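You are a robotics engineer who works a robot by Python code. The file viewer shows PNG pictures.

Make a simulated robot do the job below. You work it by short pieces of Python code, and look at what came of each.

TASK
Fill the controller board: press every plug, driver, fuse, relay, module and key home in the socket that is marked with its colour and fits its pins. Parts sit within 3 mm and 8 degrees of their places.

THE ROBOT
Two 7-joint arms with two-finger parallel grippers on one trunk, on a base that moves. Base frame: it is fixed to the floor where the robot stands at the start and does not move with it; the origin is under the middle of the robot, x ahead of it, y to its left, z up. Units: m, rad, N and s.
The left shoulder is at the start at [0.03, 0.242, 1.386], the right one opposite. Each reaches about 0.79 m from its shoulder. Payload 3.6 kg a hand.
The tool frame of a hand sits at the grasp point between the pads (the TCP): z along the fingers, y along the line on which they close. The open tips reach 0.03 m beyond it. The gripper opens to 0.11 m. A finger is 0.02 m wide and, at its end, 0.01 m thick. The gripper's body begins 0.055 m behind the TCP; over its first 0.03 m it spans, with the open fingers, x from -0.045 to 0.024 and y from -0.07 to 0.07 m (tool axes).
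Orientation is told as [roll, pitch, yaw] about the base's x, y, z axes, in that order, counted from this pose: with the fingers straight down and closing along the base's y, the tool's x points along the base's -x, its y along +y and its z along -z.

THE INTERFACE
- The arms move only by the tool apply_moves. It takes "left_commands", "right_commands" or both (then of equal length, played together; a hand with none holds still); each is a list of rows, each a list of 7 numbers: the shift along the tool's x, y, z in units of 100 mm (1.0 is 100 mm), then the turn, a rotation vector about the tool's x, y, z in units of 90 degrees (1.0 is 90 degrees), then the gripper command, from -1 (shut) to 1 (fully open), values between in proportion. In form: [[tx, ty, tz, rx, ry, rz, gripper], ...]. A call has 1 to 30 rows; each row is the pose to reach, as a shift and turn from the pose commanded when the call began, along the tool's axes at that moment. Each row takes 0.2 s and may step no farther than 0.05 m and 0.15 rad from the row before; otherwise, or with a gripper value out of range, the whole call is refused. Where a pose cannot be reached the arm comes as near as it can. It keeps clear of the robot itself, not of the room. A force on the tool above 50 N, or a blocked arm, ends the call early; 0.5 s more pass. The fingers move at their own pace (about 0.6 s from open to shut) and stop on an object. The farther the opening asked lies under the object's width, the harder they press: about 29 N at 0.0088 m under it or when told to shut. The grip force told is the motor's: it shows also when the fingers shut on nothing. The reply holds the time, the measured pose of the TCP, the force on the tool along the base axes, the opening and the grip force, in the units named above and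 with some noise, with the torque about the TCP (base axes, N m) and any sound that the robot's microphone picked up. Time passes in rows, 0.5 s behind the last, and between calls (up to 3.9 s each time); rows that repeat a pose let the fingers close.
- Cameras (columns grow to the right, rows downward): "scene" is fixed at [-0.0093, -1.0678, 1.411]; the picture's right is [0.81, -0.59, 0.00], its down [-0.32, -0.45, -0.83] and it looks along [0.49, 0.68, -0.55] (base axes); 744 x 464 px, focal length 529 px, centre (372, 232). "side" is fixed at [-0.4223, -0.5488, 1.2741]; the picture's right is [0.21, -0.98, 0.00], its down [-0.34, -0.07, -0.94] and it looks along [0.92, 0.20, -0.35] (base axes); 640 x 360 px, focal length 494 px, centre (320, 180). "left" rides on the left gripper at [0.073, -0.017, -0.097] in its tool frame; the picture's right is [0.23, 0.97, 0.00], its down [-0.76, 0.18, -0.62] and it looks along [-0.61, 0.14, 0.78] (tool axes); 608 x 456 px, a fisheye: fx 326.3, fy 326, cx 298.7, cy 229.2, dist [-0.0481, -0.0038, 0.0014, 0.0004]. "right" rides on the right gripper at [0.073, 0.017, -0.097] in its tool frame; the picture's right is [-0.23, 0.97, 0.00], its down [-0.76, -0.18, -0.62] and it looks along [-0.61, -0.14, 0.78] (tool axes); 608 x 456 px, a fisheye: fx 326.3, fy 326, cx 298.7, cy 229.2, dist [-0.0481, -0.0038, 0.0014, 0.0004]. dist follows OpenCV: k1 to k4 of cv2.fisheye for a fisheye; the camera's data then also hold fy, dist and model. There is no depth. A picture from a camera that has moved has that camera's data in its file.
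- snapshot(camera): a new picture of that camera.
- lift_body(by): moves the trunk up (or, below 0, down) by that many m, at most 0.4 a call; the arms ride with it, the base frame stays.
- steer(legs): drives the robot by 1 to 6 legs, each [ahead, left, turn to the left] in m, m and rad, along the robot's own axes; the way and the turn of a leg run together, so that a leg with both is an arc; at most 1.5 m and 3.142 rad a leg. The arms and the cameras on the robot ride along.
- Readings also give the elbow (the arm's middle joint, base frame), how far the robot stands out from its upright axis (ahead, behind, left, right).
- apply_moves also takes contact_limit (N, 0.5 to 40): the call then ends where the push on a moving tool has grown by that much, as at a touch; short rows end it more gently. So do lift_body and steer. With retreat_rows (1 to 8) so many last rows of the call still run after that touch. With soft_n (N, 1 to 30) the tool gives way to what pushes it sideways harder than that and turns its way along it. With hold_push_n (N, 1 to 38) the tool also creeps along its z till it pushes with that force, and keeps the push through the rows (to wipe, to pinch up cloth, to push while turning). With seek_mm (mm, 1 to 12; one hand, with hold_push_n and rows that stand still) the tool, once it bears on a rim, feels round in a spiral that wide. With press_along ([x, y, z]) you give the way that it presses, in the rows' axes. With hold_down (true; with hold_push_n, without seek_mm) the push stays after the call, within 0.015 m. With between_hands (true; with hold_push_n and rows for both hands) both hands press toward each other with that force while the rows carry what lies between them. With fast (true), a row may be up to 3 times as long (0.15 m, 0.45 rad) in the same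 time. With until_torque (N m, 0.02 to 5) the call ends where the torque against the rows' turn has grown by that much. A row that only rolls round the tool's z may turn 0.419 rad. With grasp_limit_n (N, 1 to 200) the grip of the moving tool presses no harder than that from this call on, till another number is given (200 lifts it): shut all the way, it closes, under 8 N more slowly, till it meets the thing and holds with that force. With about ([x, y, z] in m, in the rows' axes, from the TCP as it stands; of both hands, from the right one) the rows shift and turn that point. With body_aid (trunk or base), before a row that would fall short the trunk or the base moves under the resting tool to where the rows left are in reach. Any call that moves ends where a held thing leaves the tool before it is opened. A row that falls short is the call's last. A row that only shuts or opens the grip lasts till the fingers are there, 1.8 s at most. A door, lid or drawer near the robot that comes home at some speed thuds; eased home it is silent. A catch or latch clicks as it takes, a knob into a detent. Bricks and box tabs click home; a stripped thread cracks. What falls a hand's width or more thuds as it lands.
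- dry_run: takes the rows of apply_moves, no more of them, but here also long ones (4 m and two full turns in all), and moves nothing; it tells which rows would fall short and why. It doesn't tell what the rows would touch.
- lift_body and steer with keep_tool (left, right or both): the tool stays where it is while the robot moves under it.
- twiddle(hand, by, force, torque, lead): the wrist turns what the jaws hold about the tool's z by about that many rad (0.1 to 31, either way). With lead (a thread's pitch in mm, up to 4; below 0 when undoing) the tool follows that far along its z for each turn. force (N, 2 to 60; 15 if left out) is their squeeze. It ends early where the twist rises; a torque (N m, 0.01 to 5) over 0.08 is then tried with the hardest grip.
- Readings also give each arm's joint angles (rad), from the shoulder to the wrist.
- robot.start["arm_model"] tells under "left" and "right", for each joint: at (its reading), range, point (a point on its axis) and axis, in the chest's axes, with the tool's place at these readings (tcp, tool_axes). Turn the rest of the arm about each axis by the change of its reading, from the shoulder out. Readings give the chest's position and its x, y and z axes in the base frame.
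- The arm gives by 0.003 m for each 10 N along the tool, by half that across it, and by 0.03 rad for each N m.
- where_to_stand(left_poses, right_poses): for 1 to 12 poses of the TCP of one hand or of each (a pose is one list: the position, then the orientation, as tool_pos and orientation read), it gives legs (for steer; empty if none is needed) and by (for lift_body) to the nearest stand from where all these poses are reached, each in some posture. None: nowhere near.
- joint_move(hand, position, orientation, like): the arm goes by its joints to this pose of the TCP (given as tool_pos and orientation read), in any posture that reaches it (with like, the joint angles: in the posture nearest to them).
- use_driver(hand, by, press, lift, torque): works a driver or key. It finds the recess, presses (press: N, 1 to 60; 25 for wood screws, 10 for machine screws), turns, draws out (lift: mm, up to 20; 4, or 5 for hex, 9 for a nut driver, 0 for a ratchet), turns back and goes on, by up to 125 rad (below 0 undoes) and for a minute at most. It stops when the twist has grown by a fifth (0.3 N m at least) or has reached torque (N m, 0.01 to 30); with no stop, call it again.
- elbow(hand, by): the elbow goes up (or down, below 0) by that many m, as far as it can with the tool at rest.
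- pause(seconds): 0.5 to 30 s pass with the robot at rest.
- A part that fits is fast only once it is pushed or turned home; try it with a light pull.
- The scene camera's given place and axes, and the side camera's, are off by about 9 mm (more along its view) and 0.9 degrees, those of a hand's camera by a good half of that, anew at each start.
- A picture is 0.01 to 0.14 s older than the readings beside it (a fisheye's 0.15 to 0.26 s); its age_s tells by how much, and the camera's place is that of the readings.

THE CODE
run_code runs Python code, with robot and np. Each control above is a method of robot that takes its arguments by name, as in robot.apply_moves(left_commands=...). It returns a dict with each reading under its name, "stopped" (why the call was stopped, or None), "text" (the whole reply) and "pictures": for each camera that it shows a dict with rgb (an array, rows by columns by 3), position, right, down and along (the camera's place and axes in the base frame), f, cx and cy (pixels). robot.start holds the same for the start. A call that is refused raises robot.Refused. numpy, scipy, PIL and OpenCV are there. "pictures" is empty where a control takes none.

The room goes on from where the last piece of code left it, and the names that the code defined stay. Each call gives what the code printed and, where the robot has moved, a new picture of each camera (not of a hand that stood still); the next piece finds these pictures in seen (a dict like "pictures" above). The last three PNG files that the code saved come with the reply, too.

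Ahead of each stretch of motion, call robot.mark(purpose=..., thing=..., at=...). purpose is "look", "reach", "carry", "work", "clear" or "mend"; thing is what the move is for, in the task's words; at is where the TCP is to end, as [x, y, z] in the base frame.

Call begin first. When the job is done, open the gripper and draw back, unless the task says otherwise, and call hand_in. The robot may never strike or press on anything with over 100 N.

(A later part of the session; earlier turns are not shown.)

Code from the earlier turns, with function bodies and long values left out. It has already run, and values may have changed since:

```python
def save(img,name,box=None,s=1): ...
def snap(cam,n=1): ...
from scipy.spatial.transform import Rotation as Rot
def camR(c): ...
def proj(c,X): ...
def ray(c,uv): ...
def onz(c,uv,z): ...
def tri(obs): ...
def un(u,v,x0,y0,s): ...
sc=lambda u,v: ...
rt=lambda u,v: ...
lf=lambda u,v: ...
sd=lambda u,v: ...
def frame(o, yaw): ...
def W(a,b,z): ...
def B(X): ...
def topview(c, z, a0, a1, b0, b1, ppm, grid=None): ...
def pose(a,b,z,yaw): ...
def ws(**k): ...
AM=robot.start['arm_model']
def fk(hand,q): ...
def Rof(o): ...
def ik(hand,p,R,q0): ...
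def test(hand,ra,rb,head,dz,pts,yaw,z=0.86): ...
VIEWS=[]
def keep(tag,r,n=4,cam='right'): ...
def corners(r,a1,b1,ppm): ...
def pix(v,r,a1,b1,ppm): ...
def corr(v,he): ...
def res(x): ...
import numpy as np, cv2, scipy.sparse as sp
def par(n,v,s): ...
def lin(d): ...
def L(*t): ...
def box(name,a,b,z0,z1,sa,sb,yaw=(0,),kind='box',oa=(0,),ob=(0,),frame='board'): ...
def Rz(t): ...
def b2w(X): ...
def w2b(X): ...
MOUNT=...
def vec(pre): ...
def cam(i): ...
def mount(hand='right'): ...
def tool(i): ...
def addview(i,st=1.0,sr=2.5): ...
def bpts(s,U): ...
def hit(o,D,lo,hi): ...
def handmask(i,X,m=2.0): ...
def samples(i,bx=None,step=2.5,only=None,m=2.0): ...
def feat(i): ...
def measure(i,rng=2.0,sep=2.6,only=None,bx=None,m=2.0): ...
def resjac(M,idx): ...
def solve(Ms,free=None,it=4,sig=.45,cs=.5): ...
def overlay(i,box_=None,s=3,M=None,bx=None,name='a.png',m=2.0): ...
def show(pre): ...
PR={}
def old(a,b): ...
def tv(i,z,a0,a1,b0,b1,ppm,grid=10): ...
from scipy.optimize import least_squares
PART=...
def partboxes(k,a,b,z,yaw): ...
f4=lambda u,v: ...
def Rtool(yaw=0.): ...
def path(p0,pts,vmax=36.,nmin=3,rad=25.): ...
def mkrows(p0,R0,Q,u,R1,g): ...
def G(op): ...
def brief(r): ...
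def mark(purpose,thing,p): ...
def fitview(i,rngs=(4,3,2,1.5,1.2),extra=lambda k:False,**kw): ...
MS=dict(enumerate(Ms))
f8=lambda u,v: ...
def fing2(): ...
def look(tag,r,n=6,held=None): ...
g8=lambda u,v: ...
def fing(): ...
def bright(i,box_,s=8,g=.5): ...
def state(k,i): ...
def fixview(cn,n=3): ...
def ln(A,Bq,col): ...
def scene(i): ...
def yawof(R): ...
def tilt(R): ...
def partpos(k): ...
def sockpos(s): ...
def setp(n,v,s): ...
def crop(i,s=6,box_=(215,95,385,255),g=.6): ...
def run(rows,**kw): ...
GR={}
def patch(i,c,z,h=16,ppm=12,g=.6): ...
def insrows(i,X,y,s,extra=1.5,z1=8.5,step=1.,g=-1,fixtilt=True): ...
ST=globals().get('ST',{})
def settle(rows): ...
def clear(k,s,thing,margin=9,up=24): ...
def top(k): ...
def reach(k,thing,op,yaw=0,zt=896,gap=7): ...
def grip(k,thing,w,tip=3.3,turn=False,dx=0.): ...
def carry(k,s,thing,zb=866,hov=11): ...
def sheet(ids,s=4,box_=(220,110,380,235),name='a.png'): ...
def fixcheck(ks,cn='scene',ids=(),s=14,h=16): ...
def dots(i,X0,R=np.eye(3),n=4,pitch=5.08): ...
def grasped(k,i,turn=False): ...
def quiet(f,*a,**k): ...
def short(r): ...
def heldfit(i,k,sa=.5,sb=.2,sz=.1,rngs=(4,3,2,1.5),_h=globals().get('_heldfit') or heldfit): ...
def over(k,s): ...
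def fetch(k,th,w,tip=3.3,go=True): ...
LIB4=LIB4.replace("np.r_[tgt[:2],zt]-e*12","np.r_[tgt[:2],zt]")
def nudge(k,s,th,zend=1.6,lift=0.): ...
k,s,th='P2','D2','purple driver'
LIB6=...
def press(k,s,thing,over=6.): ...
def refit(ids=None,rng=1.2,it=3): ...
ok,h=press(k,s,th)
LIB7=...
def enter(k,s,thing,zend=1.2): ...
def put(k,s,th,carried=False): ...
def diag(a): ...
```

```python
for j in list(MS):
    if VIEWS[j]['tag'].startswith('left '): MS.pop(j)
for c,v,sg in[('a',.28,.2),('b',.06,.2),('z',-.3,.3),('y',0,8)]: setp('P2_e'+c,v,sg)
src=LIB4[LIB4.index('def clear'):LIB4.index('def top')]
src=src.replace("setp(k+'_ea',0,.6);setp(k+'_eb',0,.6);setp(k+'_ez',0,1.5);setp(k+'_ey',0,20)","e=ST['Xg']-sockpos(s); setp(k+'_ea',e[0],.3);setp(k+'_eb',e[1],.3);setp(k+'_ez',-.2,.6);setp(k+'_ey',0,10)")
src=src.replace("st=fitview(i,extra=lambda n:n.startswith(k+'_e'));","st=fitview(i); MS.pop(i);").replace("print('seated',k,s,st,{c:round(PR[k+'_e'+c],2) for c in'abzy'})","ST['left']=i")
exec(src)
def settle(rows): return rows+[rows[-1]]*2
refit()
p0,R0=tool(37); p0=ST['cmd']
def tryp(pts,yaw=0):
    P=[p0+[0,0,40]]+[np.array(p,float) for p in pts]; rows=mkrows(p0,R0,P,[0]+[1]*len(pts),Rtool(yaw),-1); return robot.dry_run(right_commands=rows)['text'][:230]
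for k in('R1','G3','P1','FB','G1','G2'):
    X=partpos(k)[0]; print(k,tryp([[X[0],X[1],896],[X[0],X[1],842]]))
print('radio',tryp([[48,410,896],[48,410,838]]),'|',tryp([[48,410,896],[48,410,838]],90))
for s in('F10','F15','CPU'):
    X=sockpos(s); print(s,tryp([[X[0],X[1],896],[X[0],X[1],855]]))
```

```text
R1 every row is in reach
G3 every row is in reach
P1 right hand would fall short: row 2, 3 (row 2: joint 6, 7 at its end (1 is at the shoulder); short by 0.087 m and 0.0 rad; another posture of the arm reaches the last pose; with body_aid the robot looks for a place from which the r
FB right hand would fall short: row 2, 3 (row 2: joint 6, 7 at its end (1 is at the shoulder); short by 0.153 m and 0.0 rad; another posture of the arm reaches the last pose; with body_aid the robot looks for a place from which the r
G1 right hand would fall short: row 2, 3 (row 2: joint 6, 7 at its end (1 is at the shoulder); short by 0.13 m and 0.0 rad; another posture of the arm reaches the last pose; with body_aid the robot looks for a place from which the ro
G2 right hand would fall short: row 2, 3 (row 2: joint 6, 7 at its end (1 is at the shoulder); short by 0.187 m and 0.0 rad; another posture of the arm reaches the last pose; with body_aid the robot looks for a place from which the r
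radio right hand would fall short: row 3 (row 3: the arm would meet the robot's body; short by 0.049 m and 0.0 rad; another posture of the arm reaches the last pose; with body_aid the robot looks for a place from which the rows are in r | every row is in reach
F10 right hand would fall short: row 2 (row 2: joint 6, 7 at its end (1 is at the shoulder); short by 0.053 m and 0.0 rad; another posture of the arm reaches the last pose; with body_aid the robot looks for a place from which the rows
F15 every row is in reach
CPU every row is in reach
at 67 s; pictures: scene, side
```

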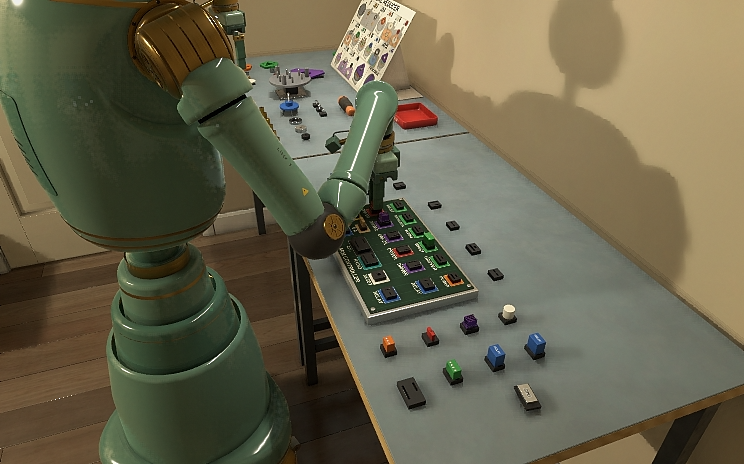

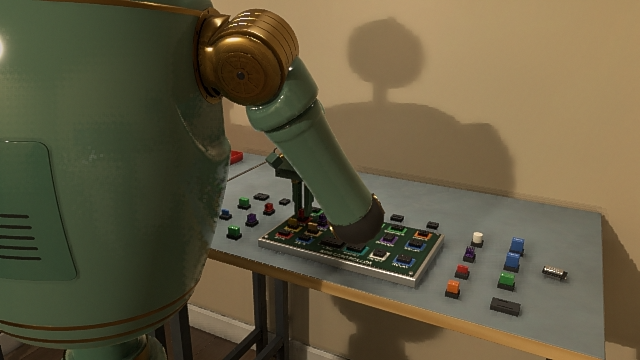

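```python
rr=ST['r']; Rc=np.array(rr['chest axes']).T; pc_=np.array(rr['chest position']); q0=np.array(rr['right_joint angles'])
lo,hi=np.array(AM['right']['range']).T
def ikz(X,yaw,ez,q):
    p=Rc.T@(b2w(X)/1e3-pc_); R=Rc.T@Rz(PR['oyaw']/1e3)@Rtool(yaw)
    def f(q):
        pp,RR,pts,_=fk('right',q); return np.r_[pp-p,.2*Rot.from_matrix(R@RR.T).as_rotvec(),.3*((Rc@pts[3]+pc_)[2]-ez)]
    s=least_squares(f,q,method='lm'); return s.x,np.abs(s.fun).max()
for nm,X in[('D1',[20,129,890]),('P1',[-21,240,870]),('G1',[-90,237,870]),('G2',[-90,311,870]),('radio',[48,410,850]),('F10',[-63,127,880]),('OR',[-91,-230,870]),('CPU',[58,-385,850])]:
    q=q0.copy(); out=[]
    for ez in(.96,1.02,1.08,1.14,1.2,1.26):
        q2,e=ikz(np.array(X,float),0,ez,q)
        if e<1e-3: q=q2
        out.append('%.2f:%s%s'%(ez,np.round(q2[[1,2,5,6]],1).tolist(),'' if e<1e-3 and np.all((q2>lo)&(q2<hi)) else 'X'))
    print(nm,' '.join(out))
```

```text
D1 0.96:[0.5, -0.5, 2.9, 2.8]X 1.02:[0.8, -0.8, 2.3, 3.5]X 1.08:[0.9, -1.2, 2.0, 3.9]X 1.14:[0.9, -1.6, 1.7, 4.1]X 1.20:[0.9, -2.1, 1.4, 4.3]X 1.26:[0.7, -2.4, 1.1, 4.4]X
P1 0.96:[0.4, -0.9, 2.7, 3.4]X 1.02:[0.5, -1.2, 2.2, 3.9]X 1.08:[0.6, -1.5, 1.9, 4.2]X 1.14:[0.5, -1.8, 1.6, 4.4]X 1.20:[0.5, -2.1, 1.3, 4.6]X 1.26:[0.3, -2.4, 0.9, 4.8]X
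G1 0.96:[0.4, -1.0, 2.7, 3.6]X 1.02:[0.5, -1.3, 2.2, 4.1]X 1.08:[0.5, -1.6, 1.9, 4.5]X 1.14:[0.5, -1.9, 1.6, 4.7]X 1.20:[0.4, -2.1, 1.3, 4.9]X 1.26:[0.2, -2.4, 1.0, 5.1]X
G2 0.96:[0.2, -1.1, 2.7, 3.6]X 1.02:[0.3, -1.4, 2.2, 4.2]X 1.08:[0.3, -1.6, 1.9, 4.5]X 1.14:[0.3, -1.9, 1.6, 4.7]X 1.20:[0.2, -2.1, 1.3, 4.9]X 1.26:[0.0, -2.3, 0.9, 5.0]X
radio 0.96:[-0.4, -0.4, 2.3, 3.1]X 1.02:[-0.1, -0.9, 2.1, 3.6]X 1.08:[-0.0, -1.5, 1.8, 4.0]X 1.14:[-0.1, -1.9, 1.4, 4.2]X 1.20:[-0.2, -2.3, 1.1, 4.2]X 1.26:[-0.6, -3.0, 0.8, 3.8]X
F10 0.96:[0.6, -0.6, 2.8, 3.2]X 1.02:[0.8, -1.0, 2.3, 3.8]X 1.08:[0.9, -1.4, 1.9, 4.1]X 1.14:[0.9, -1.8, 1.6, 4.4]X 1.20:[0.8, -2.2, 1.3, 4.6]X 1.26:[0.7, -2.5, 1.0, 4.8]X
OR 0.96:[0.5, 0.9, 2.7, 1.9] 1.02:[0.7, 0.9, 2.2, 2.4]X 1.08:[0.8, 0.9, 1.9, 2.7]X 1.14:[1.0, 0.9, 1.6, 3.0]X 1.20:[1.1, 1.1, 1.3, 3.1]X 1.26:[1.2, 1.4, 1.0, 3.3]X
CPU 0.96:[0.7, 1.0, 2.2, 1.5]X 1.02:[0.8, 0.8, 2.2, 1.7] 1.08:[1.1, 0.2, 1.8, 2.2]X 1.14:[1.4, -0.3, 1.4, 2.4]X 1.20:[1.4, -2.9, 1.1, 2.4]X 1.26:[1.1, -3.5, 0.9, 2.1]X
at 67 s; pictures: none, as the robot has not moved
```

```python
fetch('R1','red driver',14.2,6); put('R1','D4','red driver'); diag(len(VIEWS)-6)
```

```text
> t 68.6 F [-0.3  0.4 -0.3] open 0.0219 elbow z 0.959 
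> t 70.7 F [0.5 0.5 0.7] open 0.0262 elbow z 0.9462 
hover R1 39 [(39, 1130, 0.15)] part-tool [ -1.09   0.61 -54.37] yaw 0.6 [1.7 5.9 3.7]
> t 72.5 F [ 0.2  0.6 -0.2] open 0.0132 elbow z 0.9338 
grip 40 [(40, 1006, 0.13)] in hand [-1.59 -0.3  35.61] 0.02 6.3
> t 75.5 F [-0.9 -0.2  1. ] open 0.0132 elbow z 0.9646 
to socket [ -1.12   1.51 -11.22]
over D4 go [ -0.78   1.51 -11.31] fit-grasp [0.32 0.   0.  ] yaw 10.1 res 0.13 [-2.7  2.3  2.8]
> t 77.4 F [ 1.7 -1.2  6.6] open 0.0132 elbow z 0.9528 
entered [ 0.53  0.15 -4.66] [0.32 0.   0.01]
> t 78.6 F [-0.3 -1.1 13.7] open 0.0132 elbow z 0.9476  heard: snap
pressed [0.36 0.13 0.59] [0.32 0.   0.01]
38 left D1   [ 20.  128.7 887.6] -cam [ 2.1  0.7 -2.5] -tcp [-0.7  2.  -0.4] [ 2.2 -4.2  3.6] 0.186 
39 hover R1  [ 50.8 238.  863.9] -cam [ 0.   1.2 -0.8] -tcp [-1.  1. -0.] [1.7 5.7 3.8] 0.185 0.12
40 grip R1   [ 48.3 238.6 845.3] -cam [-0.8  0.8 -1. ] -tcp [-0.3  2.1  0.5] [-1.1  1.4 -6.1] 0.201 0.13
41 over D4   [ 19.  -22.8 875.6] -cam [-1.  -0.7 -0.4] -tcp [-1.2  1.1 -0.7] [-2.7  2.3  2.8] 0.183 0.13
42 in D4     [ 17.4 -21.6 869. ] -cam [-0.1 -0.6  0.6] -tcp [-0.3  1.1  0.6] [ 2.3 -6.  -6. ] 0.182 
43 press D4  [ 17.6 -21.6 863.7] -cam [-0.2  0.2 -1.4] -tcp [ 0.  -0.2  0. ] [ 2.  -6.6 -5.8] 0.182
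at 79 s; pictures: scene, right, side, a.png
```

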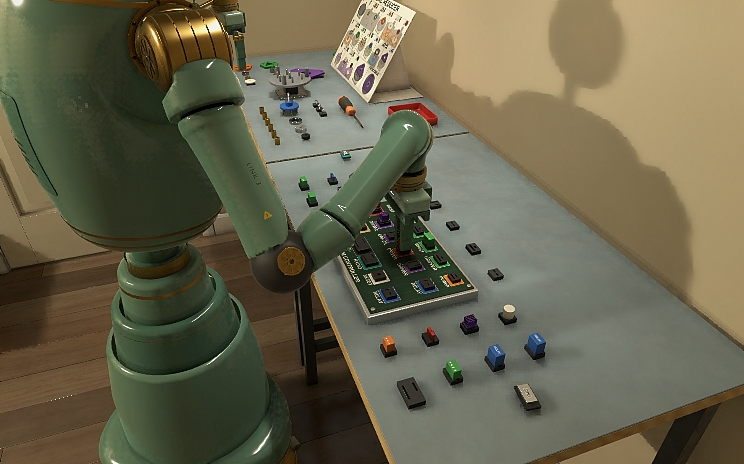

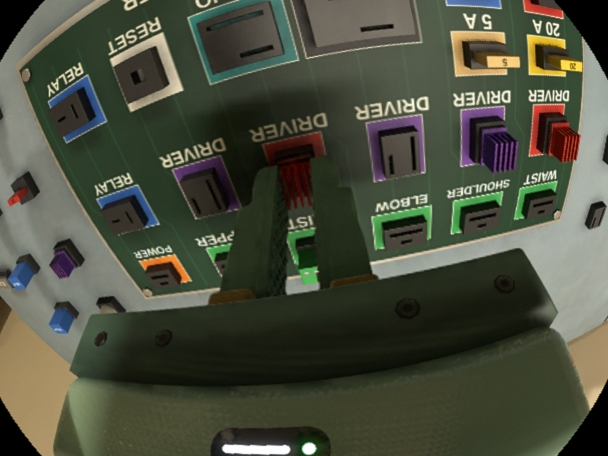

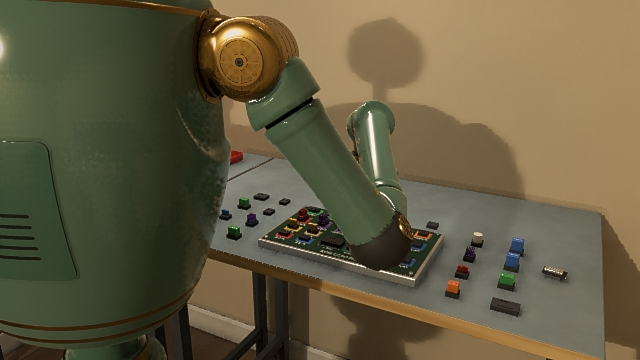

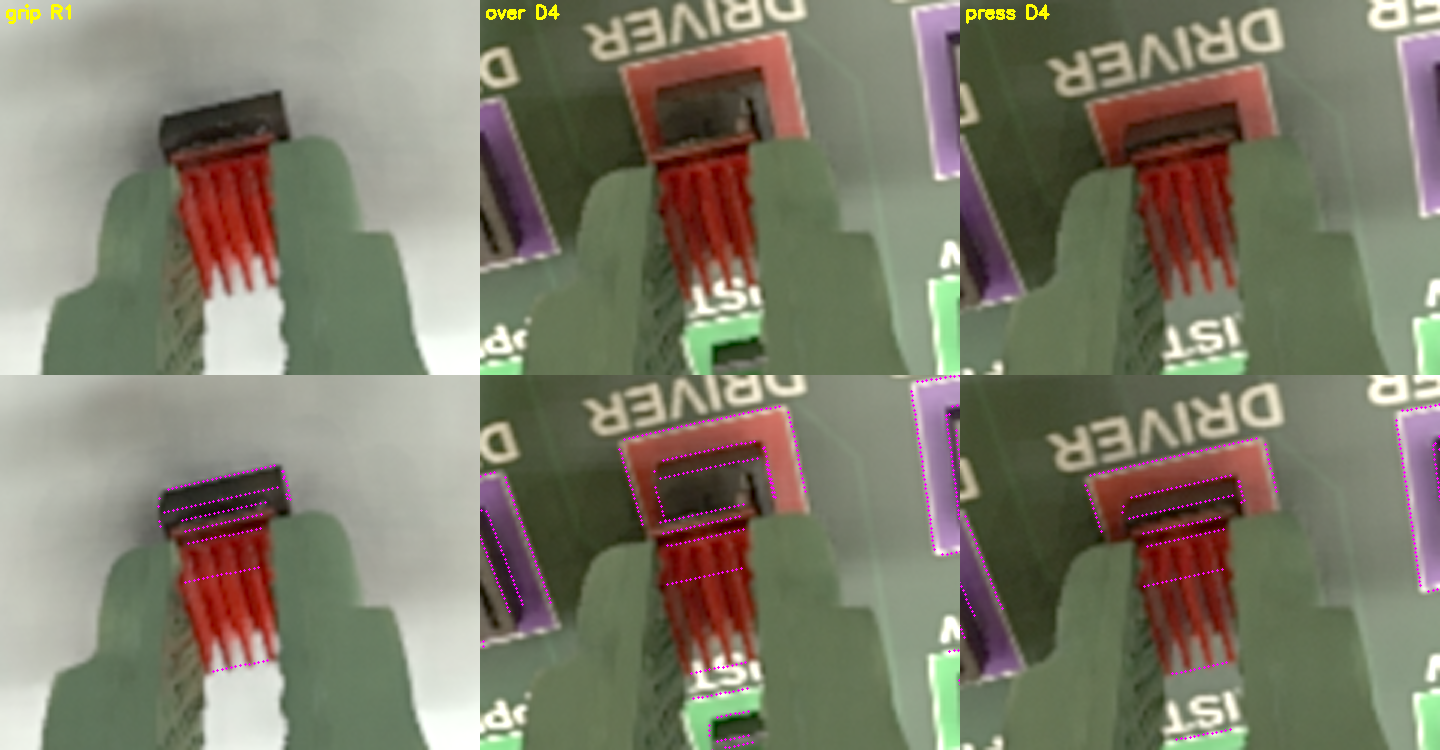

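```python
LIB8=r'''
def reach(k,thing,op,yaw=0,zt=896,gap=7):
    p0,R0=tool(ST['i']); X,y=partpos(k); tgt=np.r_[X[:2],top(k)+gap+30]; R1=Rtool(yaw+np.degrees(y/1e3)*(PART[k][0] in('cp','ra')))
    d=tgt-p0; d[2]=0; e=d/np.linalg.norm(d); zt=max(zt,p0[2]); ang=Rot.from_matrix(R0.T@R1).magnitude()
    pts=([np.r_[p0[:2],zt]+e*min(25,np.linalg.norm(d)/4)] if p0[2]<zt-1 else [])+[np.r_[tgt[:2],zt],tgt]
    Q,u=path(p0,pts,vmax=40,rad=30,nmin=int(ang/.14)+4 if ang>.3 else 3); n=len(Q)
    w=np.ones(n); w[0]=.3; w[1]=.7; w[-3:]=[.7,.3,0]; ur=np.cumsum(w)/w.sum()
    mark('reach',thing,tgt); r=run(settle(mkrows(p0,R0,Q,ur,R1,np.interp(u,[.15,.6],[G(ST['op']),G(op)]))))
    i=look('hover '+k,r); st=fitview(i); own=lambda n:n.startswith((k+'_h',k+'_d',k+'_l'))
    st=fitview(i,(1.5,1.2),extra=own); ST.update(i=i,op=op,R=R1); p,R=tool(i); X,y=partpos(k)
    print('hover',k,i,st,'part-tool',np.round(X-p,2),'yaw',round(y,1),tilt(R)); return i
def tilt(R):
    y=np.arctan2(-R[1,0],-R[0,0]); return np.round([R[1,2]*1e3,-R[0,2]*1e3,y*1e3],1)
def yawof(R): return np.arctan2(-R[1,0],-R[0,0])*1e3
def fetch(k,th,w,tip=3.3,go=True,yaw=0):
    if ST.get('last'): clear(*ST['last']); ST['last']=None
    i=reach(k,th,w+12,yaw); refit([i]); refit([i])
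    if np.linalg.norm((partpos(k)[0]-tool(i)[0])[:2])>4.5: raise RuntimeError('look first')
    if go: grip(k,th,w,tip,turn=bool(yaw))
'''
open('lib8.py','w').write(LIB8); exec(LIB8)
fetch('G3','green plug',PR['p4_pa'],go=False,yaw=90); diag(len(VIEWS)-1); show('heright'); show('G3')
overlay(ST['i'],(0,0,608,300),3,name='a.png')
```

```text
> t 80.3 F [-0.5 -0.2 -0.2] open 0.0217 elbow z 0.9607 
> t 83.8 F [-0.2 -0.2 -0.5] open 0.024 elbow z 0.9711 
hover G3 45 [(45, 541, 0.16)] part-tool [ -1.22  -1.47 -54.39] yaw -2.8 [   4.     3.9 1565. ]
45 hover G3  [ 51.1 311.7 864.2] -cam [ 1.   0.1 -1.6] -tcp [-0.1  1.7 -0.8] [   3.7    3.1 1565.3] 0.18 0.12
{'heright0': (np.float64(-0.64), 0.17), 'heright1': (np.float64(3.24), 0.35), 'heright2': (np.float64(-2.05), 0.8), 'heright3': (np.float64(2.97), 0.6), 'heright4': (np.float64(-4.4), 0.99), 'heright5': (np.float64(-3.64), 1.15)}
{'G3_ha': (49.62, 0.34), 'G3_hb': (310.12, 0.44), 'G3_da': (0.12, 0.03), 'G3_db': (0.18, 0.05), 'G3_dy': (-0.02, 3.3)}
at 84 s; pictures: scene, right, side, a.png
```

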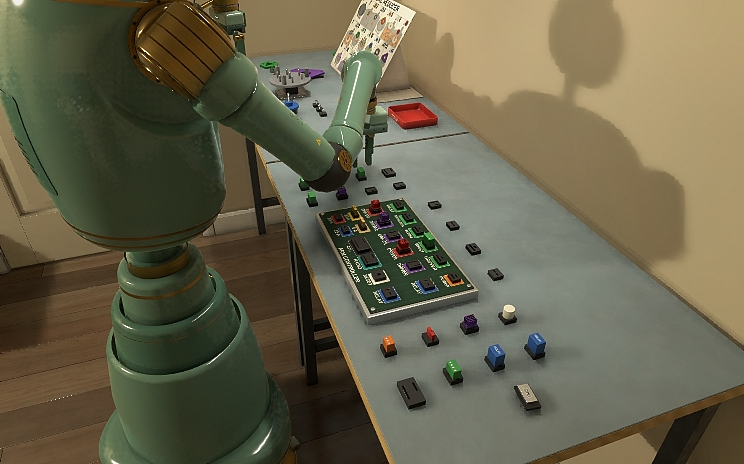

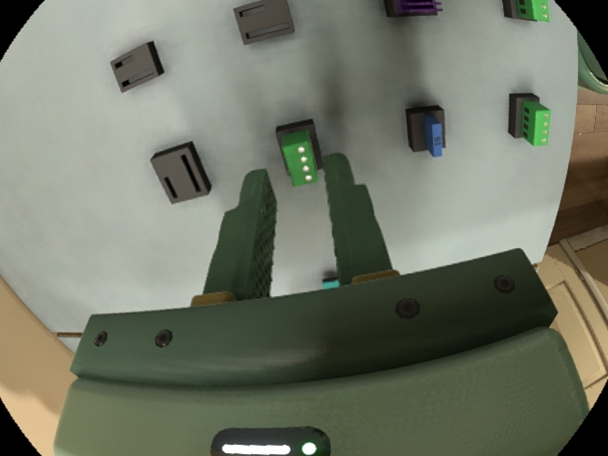

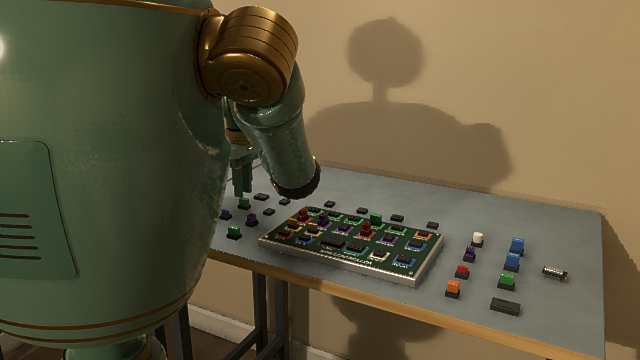

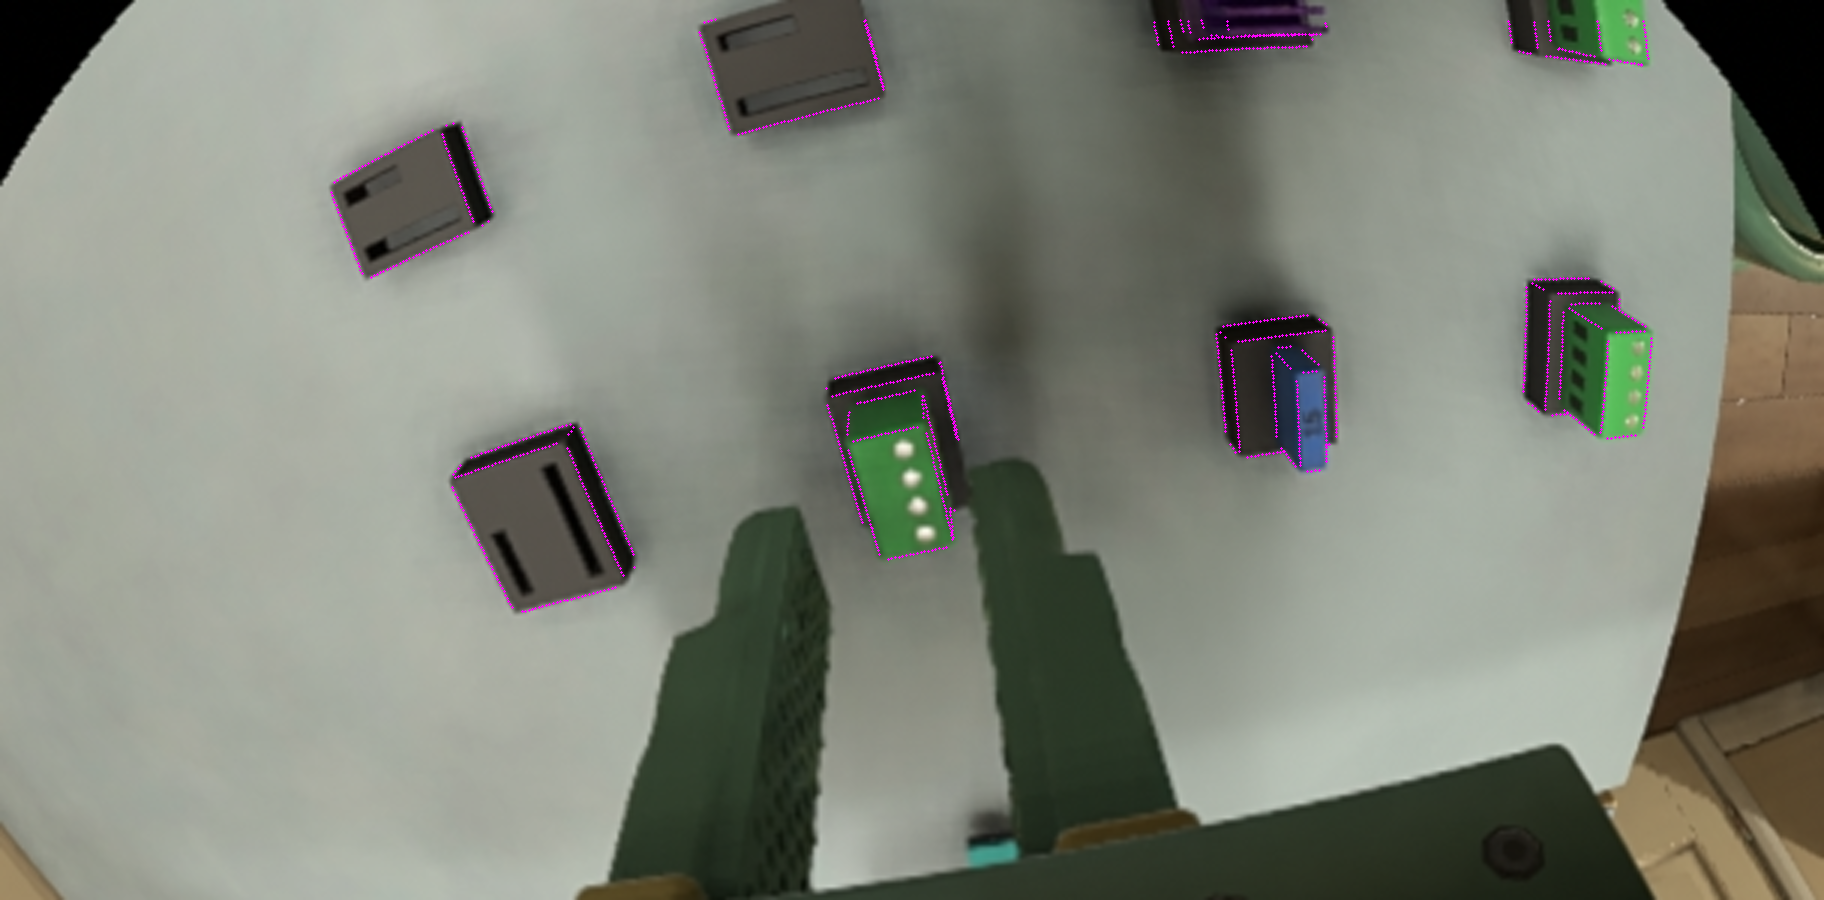

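```python
grip('G3','green plug',PR['p4_pa'],tip=3.8,turn=True); put('G3','ELBOW','green plug')
```

```text
> t 85.5 F [-0.1  0.8  0. ] open 0.0122 elbow z 0.9579 
grip 46 [(46, 642, 0.12)] in hand [-1.49 -0.3  33.79] 0.53 -1574.3
> t 88.8 F [-0.3  0.4 -0.4] open 0.0122 elbow z 0.969 
to socket [  0.55   0.12 -12.35]
over ELBOW go [  0.52   0.12 -12.3 ] fit-grasp [0.   0.05 0.01] yaw -2.3 res 0.17 [-1.1000e+00 -1.8000e+00  1.5737e+03]
> t 90.7 F [0.4 0.6 6.2] open 0.0122 elbow z 0.9629 
entered [-0.67  0.27 -5.06] [0.   0.03 0.  ]
> t 91.7 F [-1.2  0.4 12.6] open 0.0122 elbow z 0.9568  heard: snap
pressed [-0.63  0.19  0.09] [0.   0.16 0.  ]
at 92 s; pictures: scene, right, side, a.png
```

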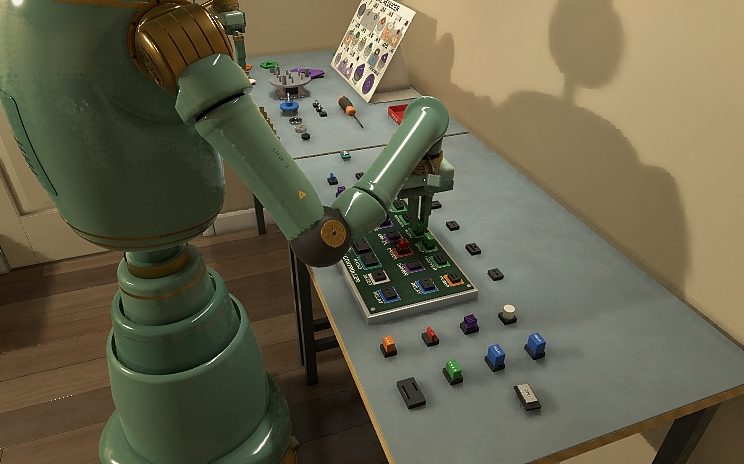

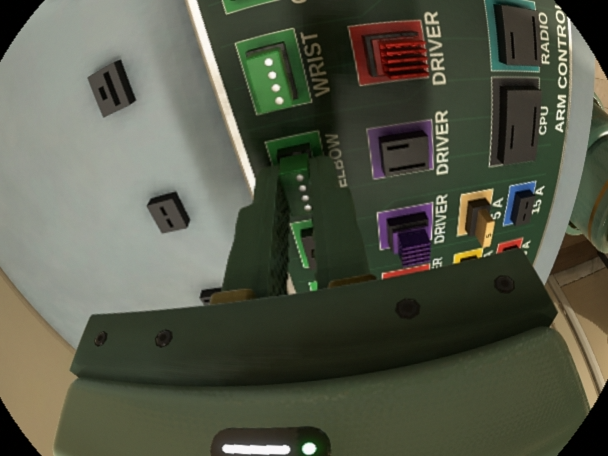

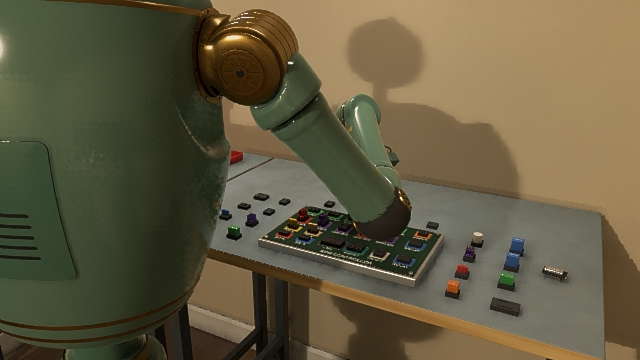

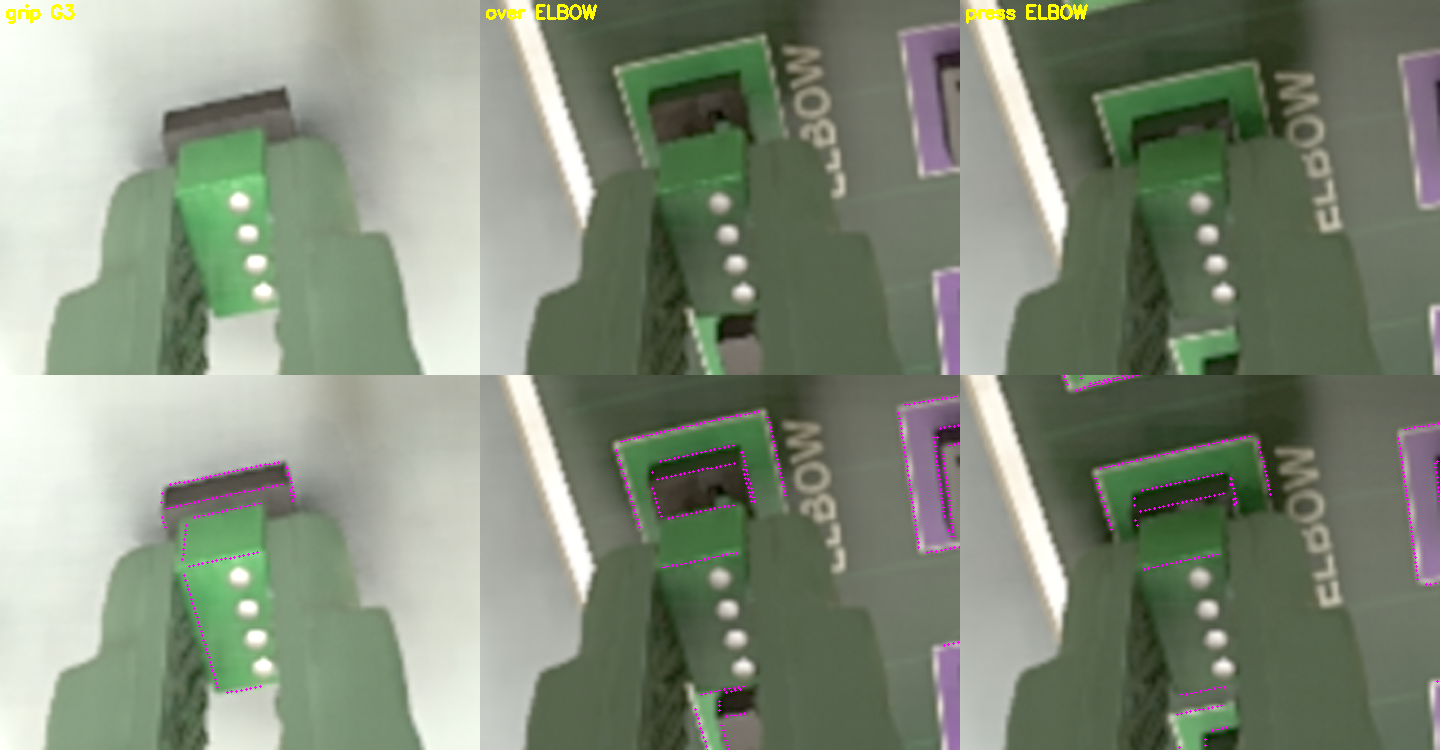

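```python
np.set_printoptions(suppress=True)
fetch('G2','green plug',PR['p4_pa'],3.8,yaw=90); put('G2','SHOULDER','green plug')
```

```text
> t 93.6 F [-0.3 -0.8  0. ] open 0.0209 elbow z 0.974 
> t 96.6 F [ 0.4  0.3 -0.1] open 0.0243 elbow z 0.9402 
hover G2 51 [(51, 529, 0.14)] part-tool [  0.34   1.53 -43.74] yaw 21.5 [  -6.1  -11.6 1572.5]
> t 98.0 F [ 0.3  0.7 -0.7] open 0.0118 elbow z 0.9324 
grip 52 [(52, 499, 0.1)] in hand [ 0.56 -0.3  34.7 ] -0.33 -1570.2
> t 101.3 F [-0.  -0.2  0.2] open 0.0118 elbow z 0.9735 
to socket [ -1.21   1.5  -10.18]
over SHOULDER go [ -1.34   1.49 -10.18] fit-grasp [-0.03 -0.    0.  ] yaw 10.5 res 0.16 [   1.8   -0.7 1571.4]
> t 103.2 F [-1.2 -1.4  6.9] open 0.0118 elbow z 0.9623 
entered [-0.62 -0.46 -5.26] [-0.01 -0.01 -0.  ]
> t 104.3 F [-0.6 -2.4 14.8] open 0.0118 elbow z 0.9572  heard: snap
pressed [-0.6  -0.58  0.12] [-0.18 -0.06 -0.01]
at 104 s; pictures: scene, right, side, a.png
```

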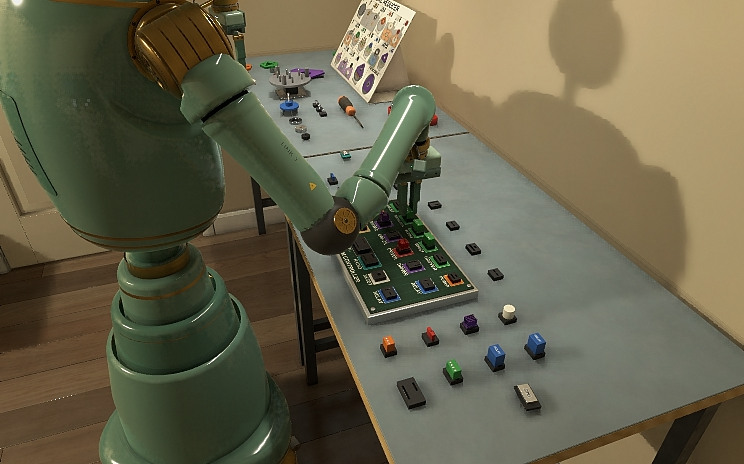

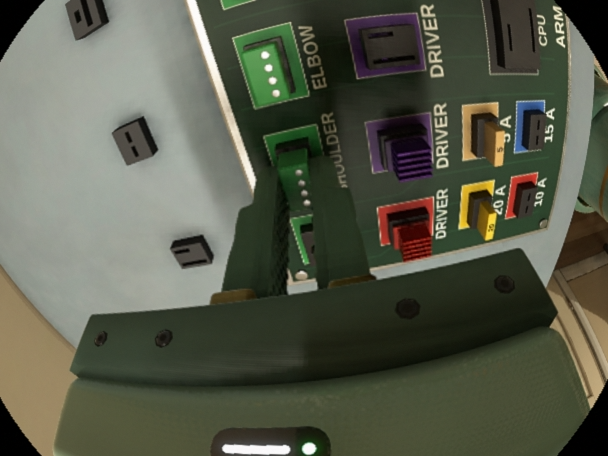

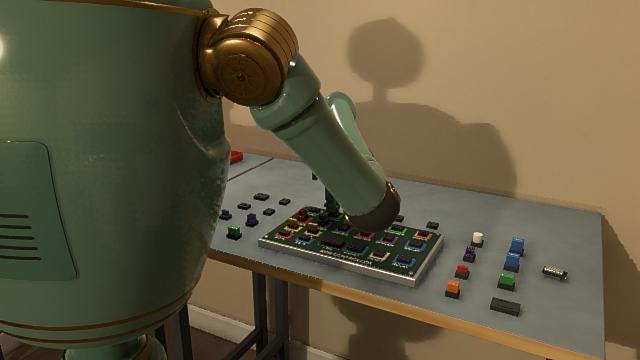

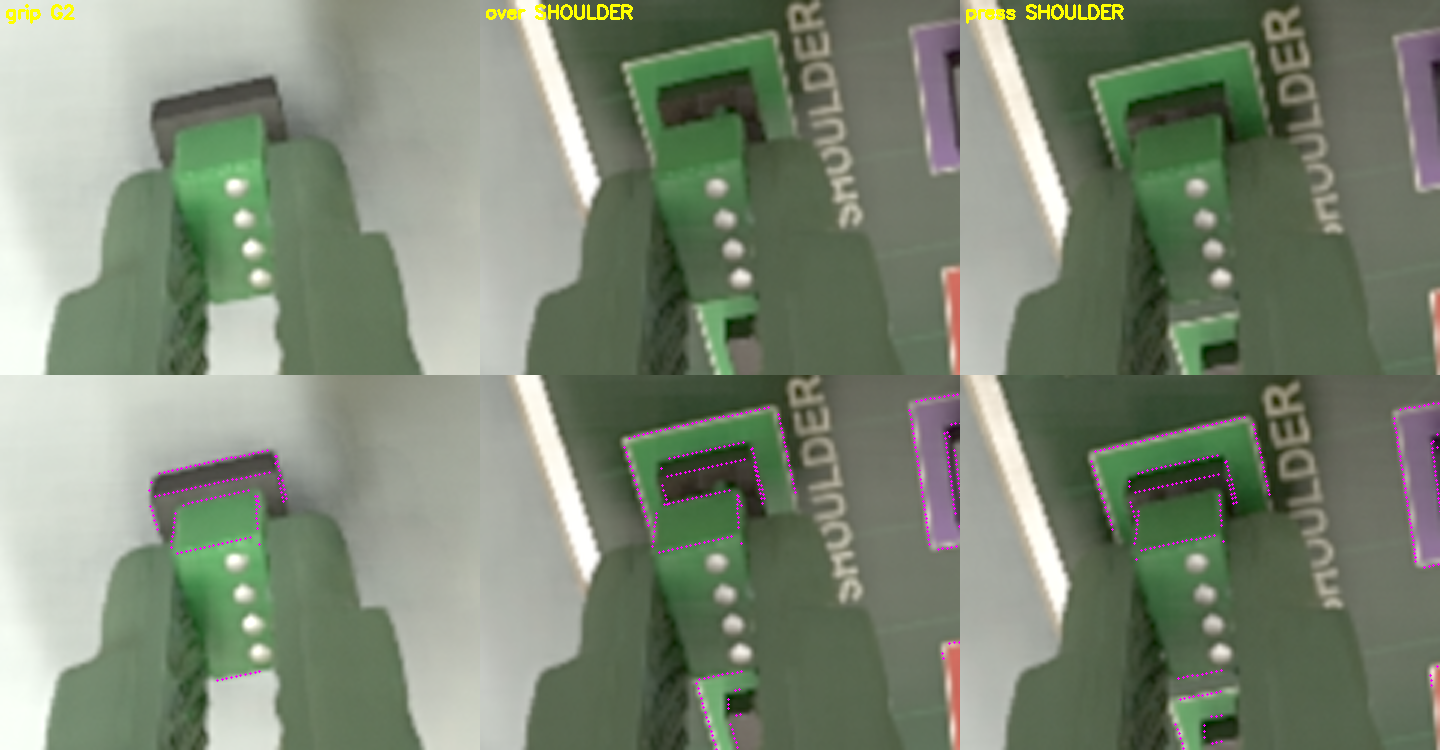

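```python
diag(50)
exec(LIB7.replace('h>5.3','h>5.7').replace('[.15,.15]','[.3,.15]'))
LIB8=LIB8.replace("zt=896,gap=7","zt=900,gap=12").replace("vmax=40,rad=30","vmax=(30 if X[1]>200 and X[0]<0 else 40),rad=30"); exec(LIB8)
fetch('G1','green plug',PR['p4_pa'],3.8,yaw=90); put('G1','WAIST','green plug')
```

```text
50 left ELBO [ 71.7  28.  891. ] -cam [0.9 0.1 2.8] -tcp [-0.8  3.3  4.4] [   1.9   16.2 1573. ] 0.192 
51 hover G2  [-91.  308.4 854.4] -cam [-0.8  0.8 -1. ] -tcp [-0.8  1.4 -0.8] [  -6.7  -10.6 1571.8] 0.208 0.11
52 grip G2   [-91.4 310.5 845. ] -cam [-0.1  0.7 -1.2] -tcp [-1.9  2.3  0.3] [   4.9   -5.6 1571.1] 0.207 0.09
53 over SHOU [ 72.5  77.6 874.2] -cam [ 0.5 -1.3 -0.9] -tcp [0.  1.1 0.2] [   1.8   -0.7 1571.4] 0.206 0.16
54 in SHOULD [ 71.8  79.8 869.3] -cam [ 1.2 -0.5 -0. ] -tcp [-0.2  0.8  1.3] [  -6.6    2.  1562.2] 0.188 
55 press SHO [ 71.7  80.  863.9] -cam [ 1.  -1.  -1.5] -tcp [-0.   0.2  0.1] [  -7.4   -0.6 1561.9] 0.205 
> t 106.2 F [ 0.6 -0.3  0.6] open 0.0209 elbow z 0.9774 
> t 109.3 F [ 1.   0.2 -0.4] open 0.0249 elbow z 0.9467 
hover G1 57 [(57, 573, 0.09)] part-tool [ -0.72  -0.18 -52.57] yaw 11.6 [ -11.7   -4.9 1560.6]
> t 110.7 F [-0.3  0.1  0.2] open 0.0119 elbow z 0.9326 
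grip 58 [(58, 507, 0.13)] in hand [ 0.4  -0.3  33.79] 0.4 -1572.7
> t 113.4 F [-1.  -0.8 -0.3] open 0.0119 elbow z 0.9661 
to socket [-0.09  1.82 -9.56]
over WAIST go [-0.13  1.85 -9.57] fit-grasp [-0.   -0.01  0.02] yaw 13.2 res 0.15 [   4.2   -0.3 1573. ]
> t 115.3 F [1.6 0.6 5.7] open 0.0119 elbow z 0.9593 
entered [-0.66 -0.6  -4.77] [-0.07  0.04  0.02]
> t 116.5 F [-0.9  1.1 13.4] open 0.0119 elbow z 0.9584  heard: snap
pressed [-0.66 -0.4   0.6 ] [-0.02 -0.17  0.  ]
at 117 s; pictures: scene, right, side, a.png
```

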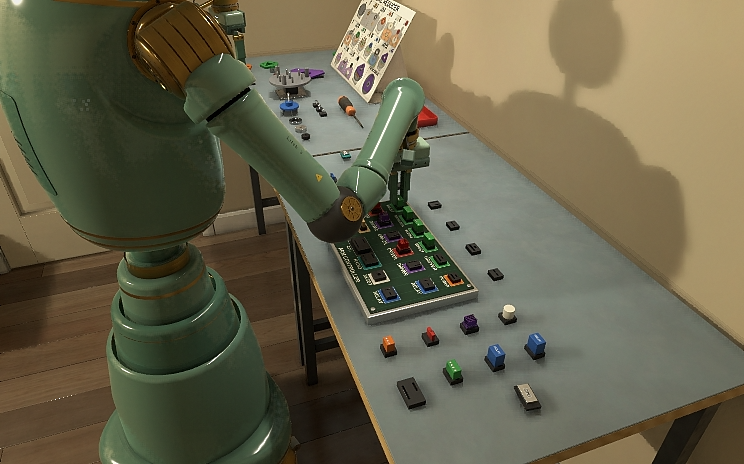

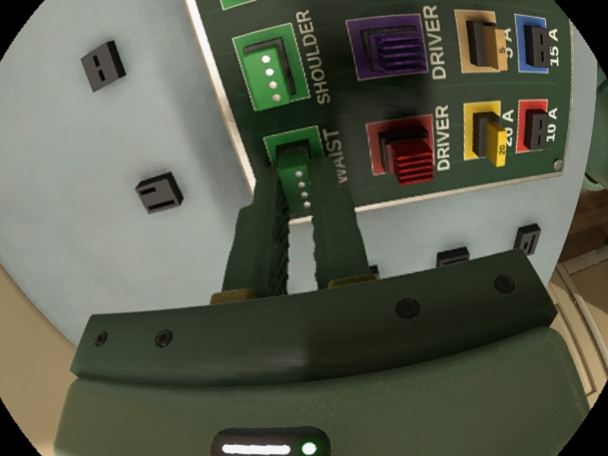

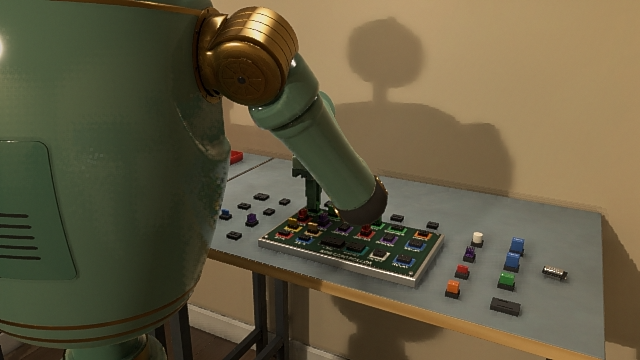

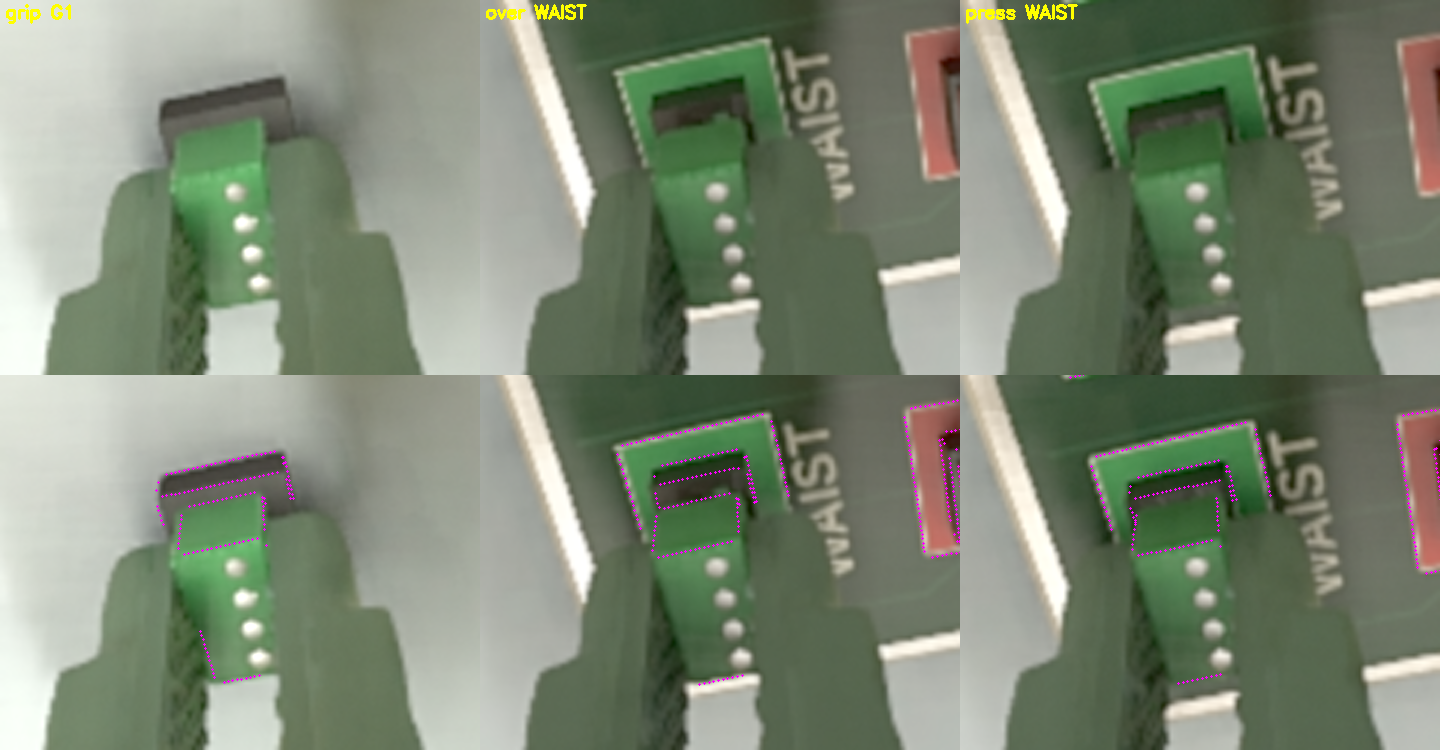

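```python
src=LIB4[LIB4.index('def clear'):LIB4.index('def top')]
src=src.replace("setp(k+'_ea',0,.6);setp(k+'_eb',0,.6);setp(k+'_ez',0,1.5);setp(k+'_ey',0,20)","e=ST['Xg']-sockpos(s); setp(k+'_ea',e[0],.3);setp(k+'_eb',e[1],.3);setp(k+'_ez',-.2,.6);setp(k+'_ey',0,10)")
src=src.replace("st=fitview(i,extra=lambda n:n.startswith(k+'_e'));","").replace("print('seated',k,s,st,{c:round(PR[k+'_e'+c],2) for c in'abzy'})","ST['left']=i").replace("     ST.update","    ST.update")
exec(src); CLEAR=src
exec(LIB7.replace('h>5.3','h>5.7').replace('[.15,.15]','[.1,.15]'))
fetch('P1','purple driver',16.0,6.5,yaw=90); put('P1','D3','purple driver')
```

```text
> t 118.5 F [0.2 0.3 0.2] open 0.0209 elbow z 0.972 
> t 121.0 F [ 0.  -0.8 -0.2] open 0.0278 elbow z 0.9483 
hover P1 63 [(63, 535, 0.12)] part-tool [ -1.87  -1.26 -57.75] yaw 0.3 [   1.1    0.9 1564.7]
> t 122.6 F [-0.1 -0.4 -0.3] open 0.015 elbow z 0.9361 
grip 64 [(64, 459, 0.14)] in hand [-0.28 -0.3  36.36] 0.25 -1572.9
> t 125.5 F [-0.6  0.  -0.6] open 0.015 elbow z 0.9657 
to socket [  0.05   0.1  -10.1 ]
over D3 go [  0.08   0.46 -10.03] fit-grasp [0.   0.42 0.01] yaw -0.3 res 0.16 [  -1.     2.2 1573. ]
> t 127.5 F [-0.3  2.2  5. ] open 0.015 elbow z 0.9619 
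entered [-0.22  0.07 -4.72] [-0.    0.36  0.  ]
> t 128.7 F [-1.2  1.1 11.5] open 0.015 elbow z 0.9593  heard: snap
pressed [-0.15  0.04  0.49] [-0.    0.38  0.  ]
at 129 s; pictures: scene, right, side, a.png
```

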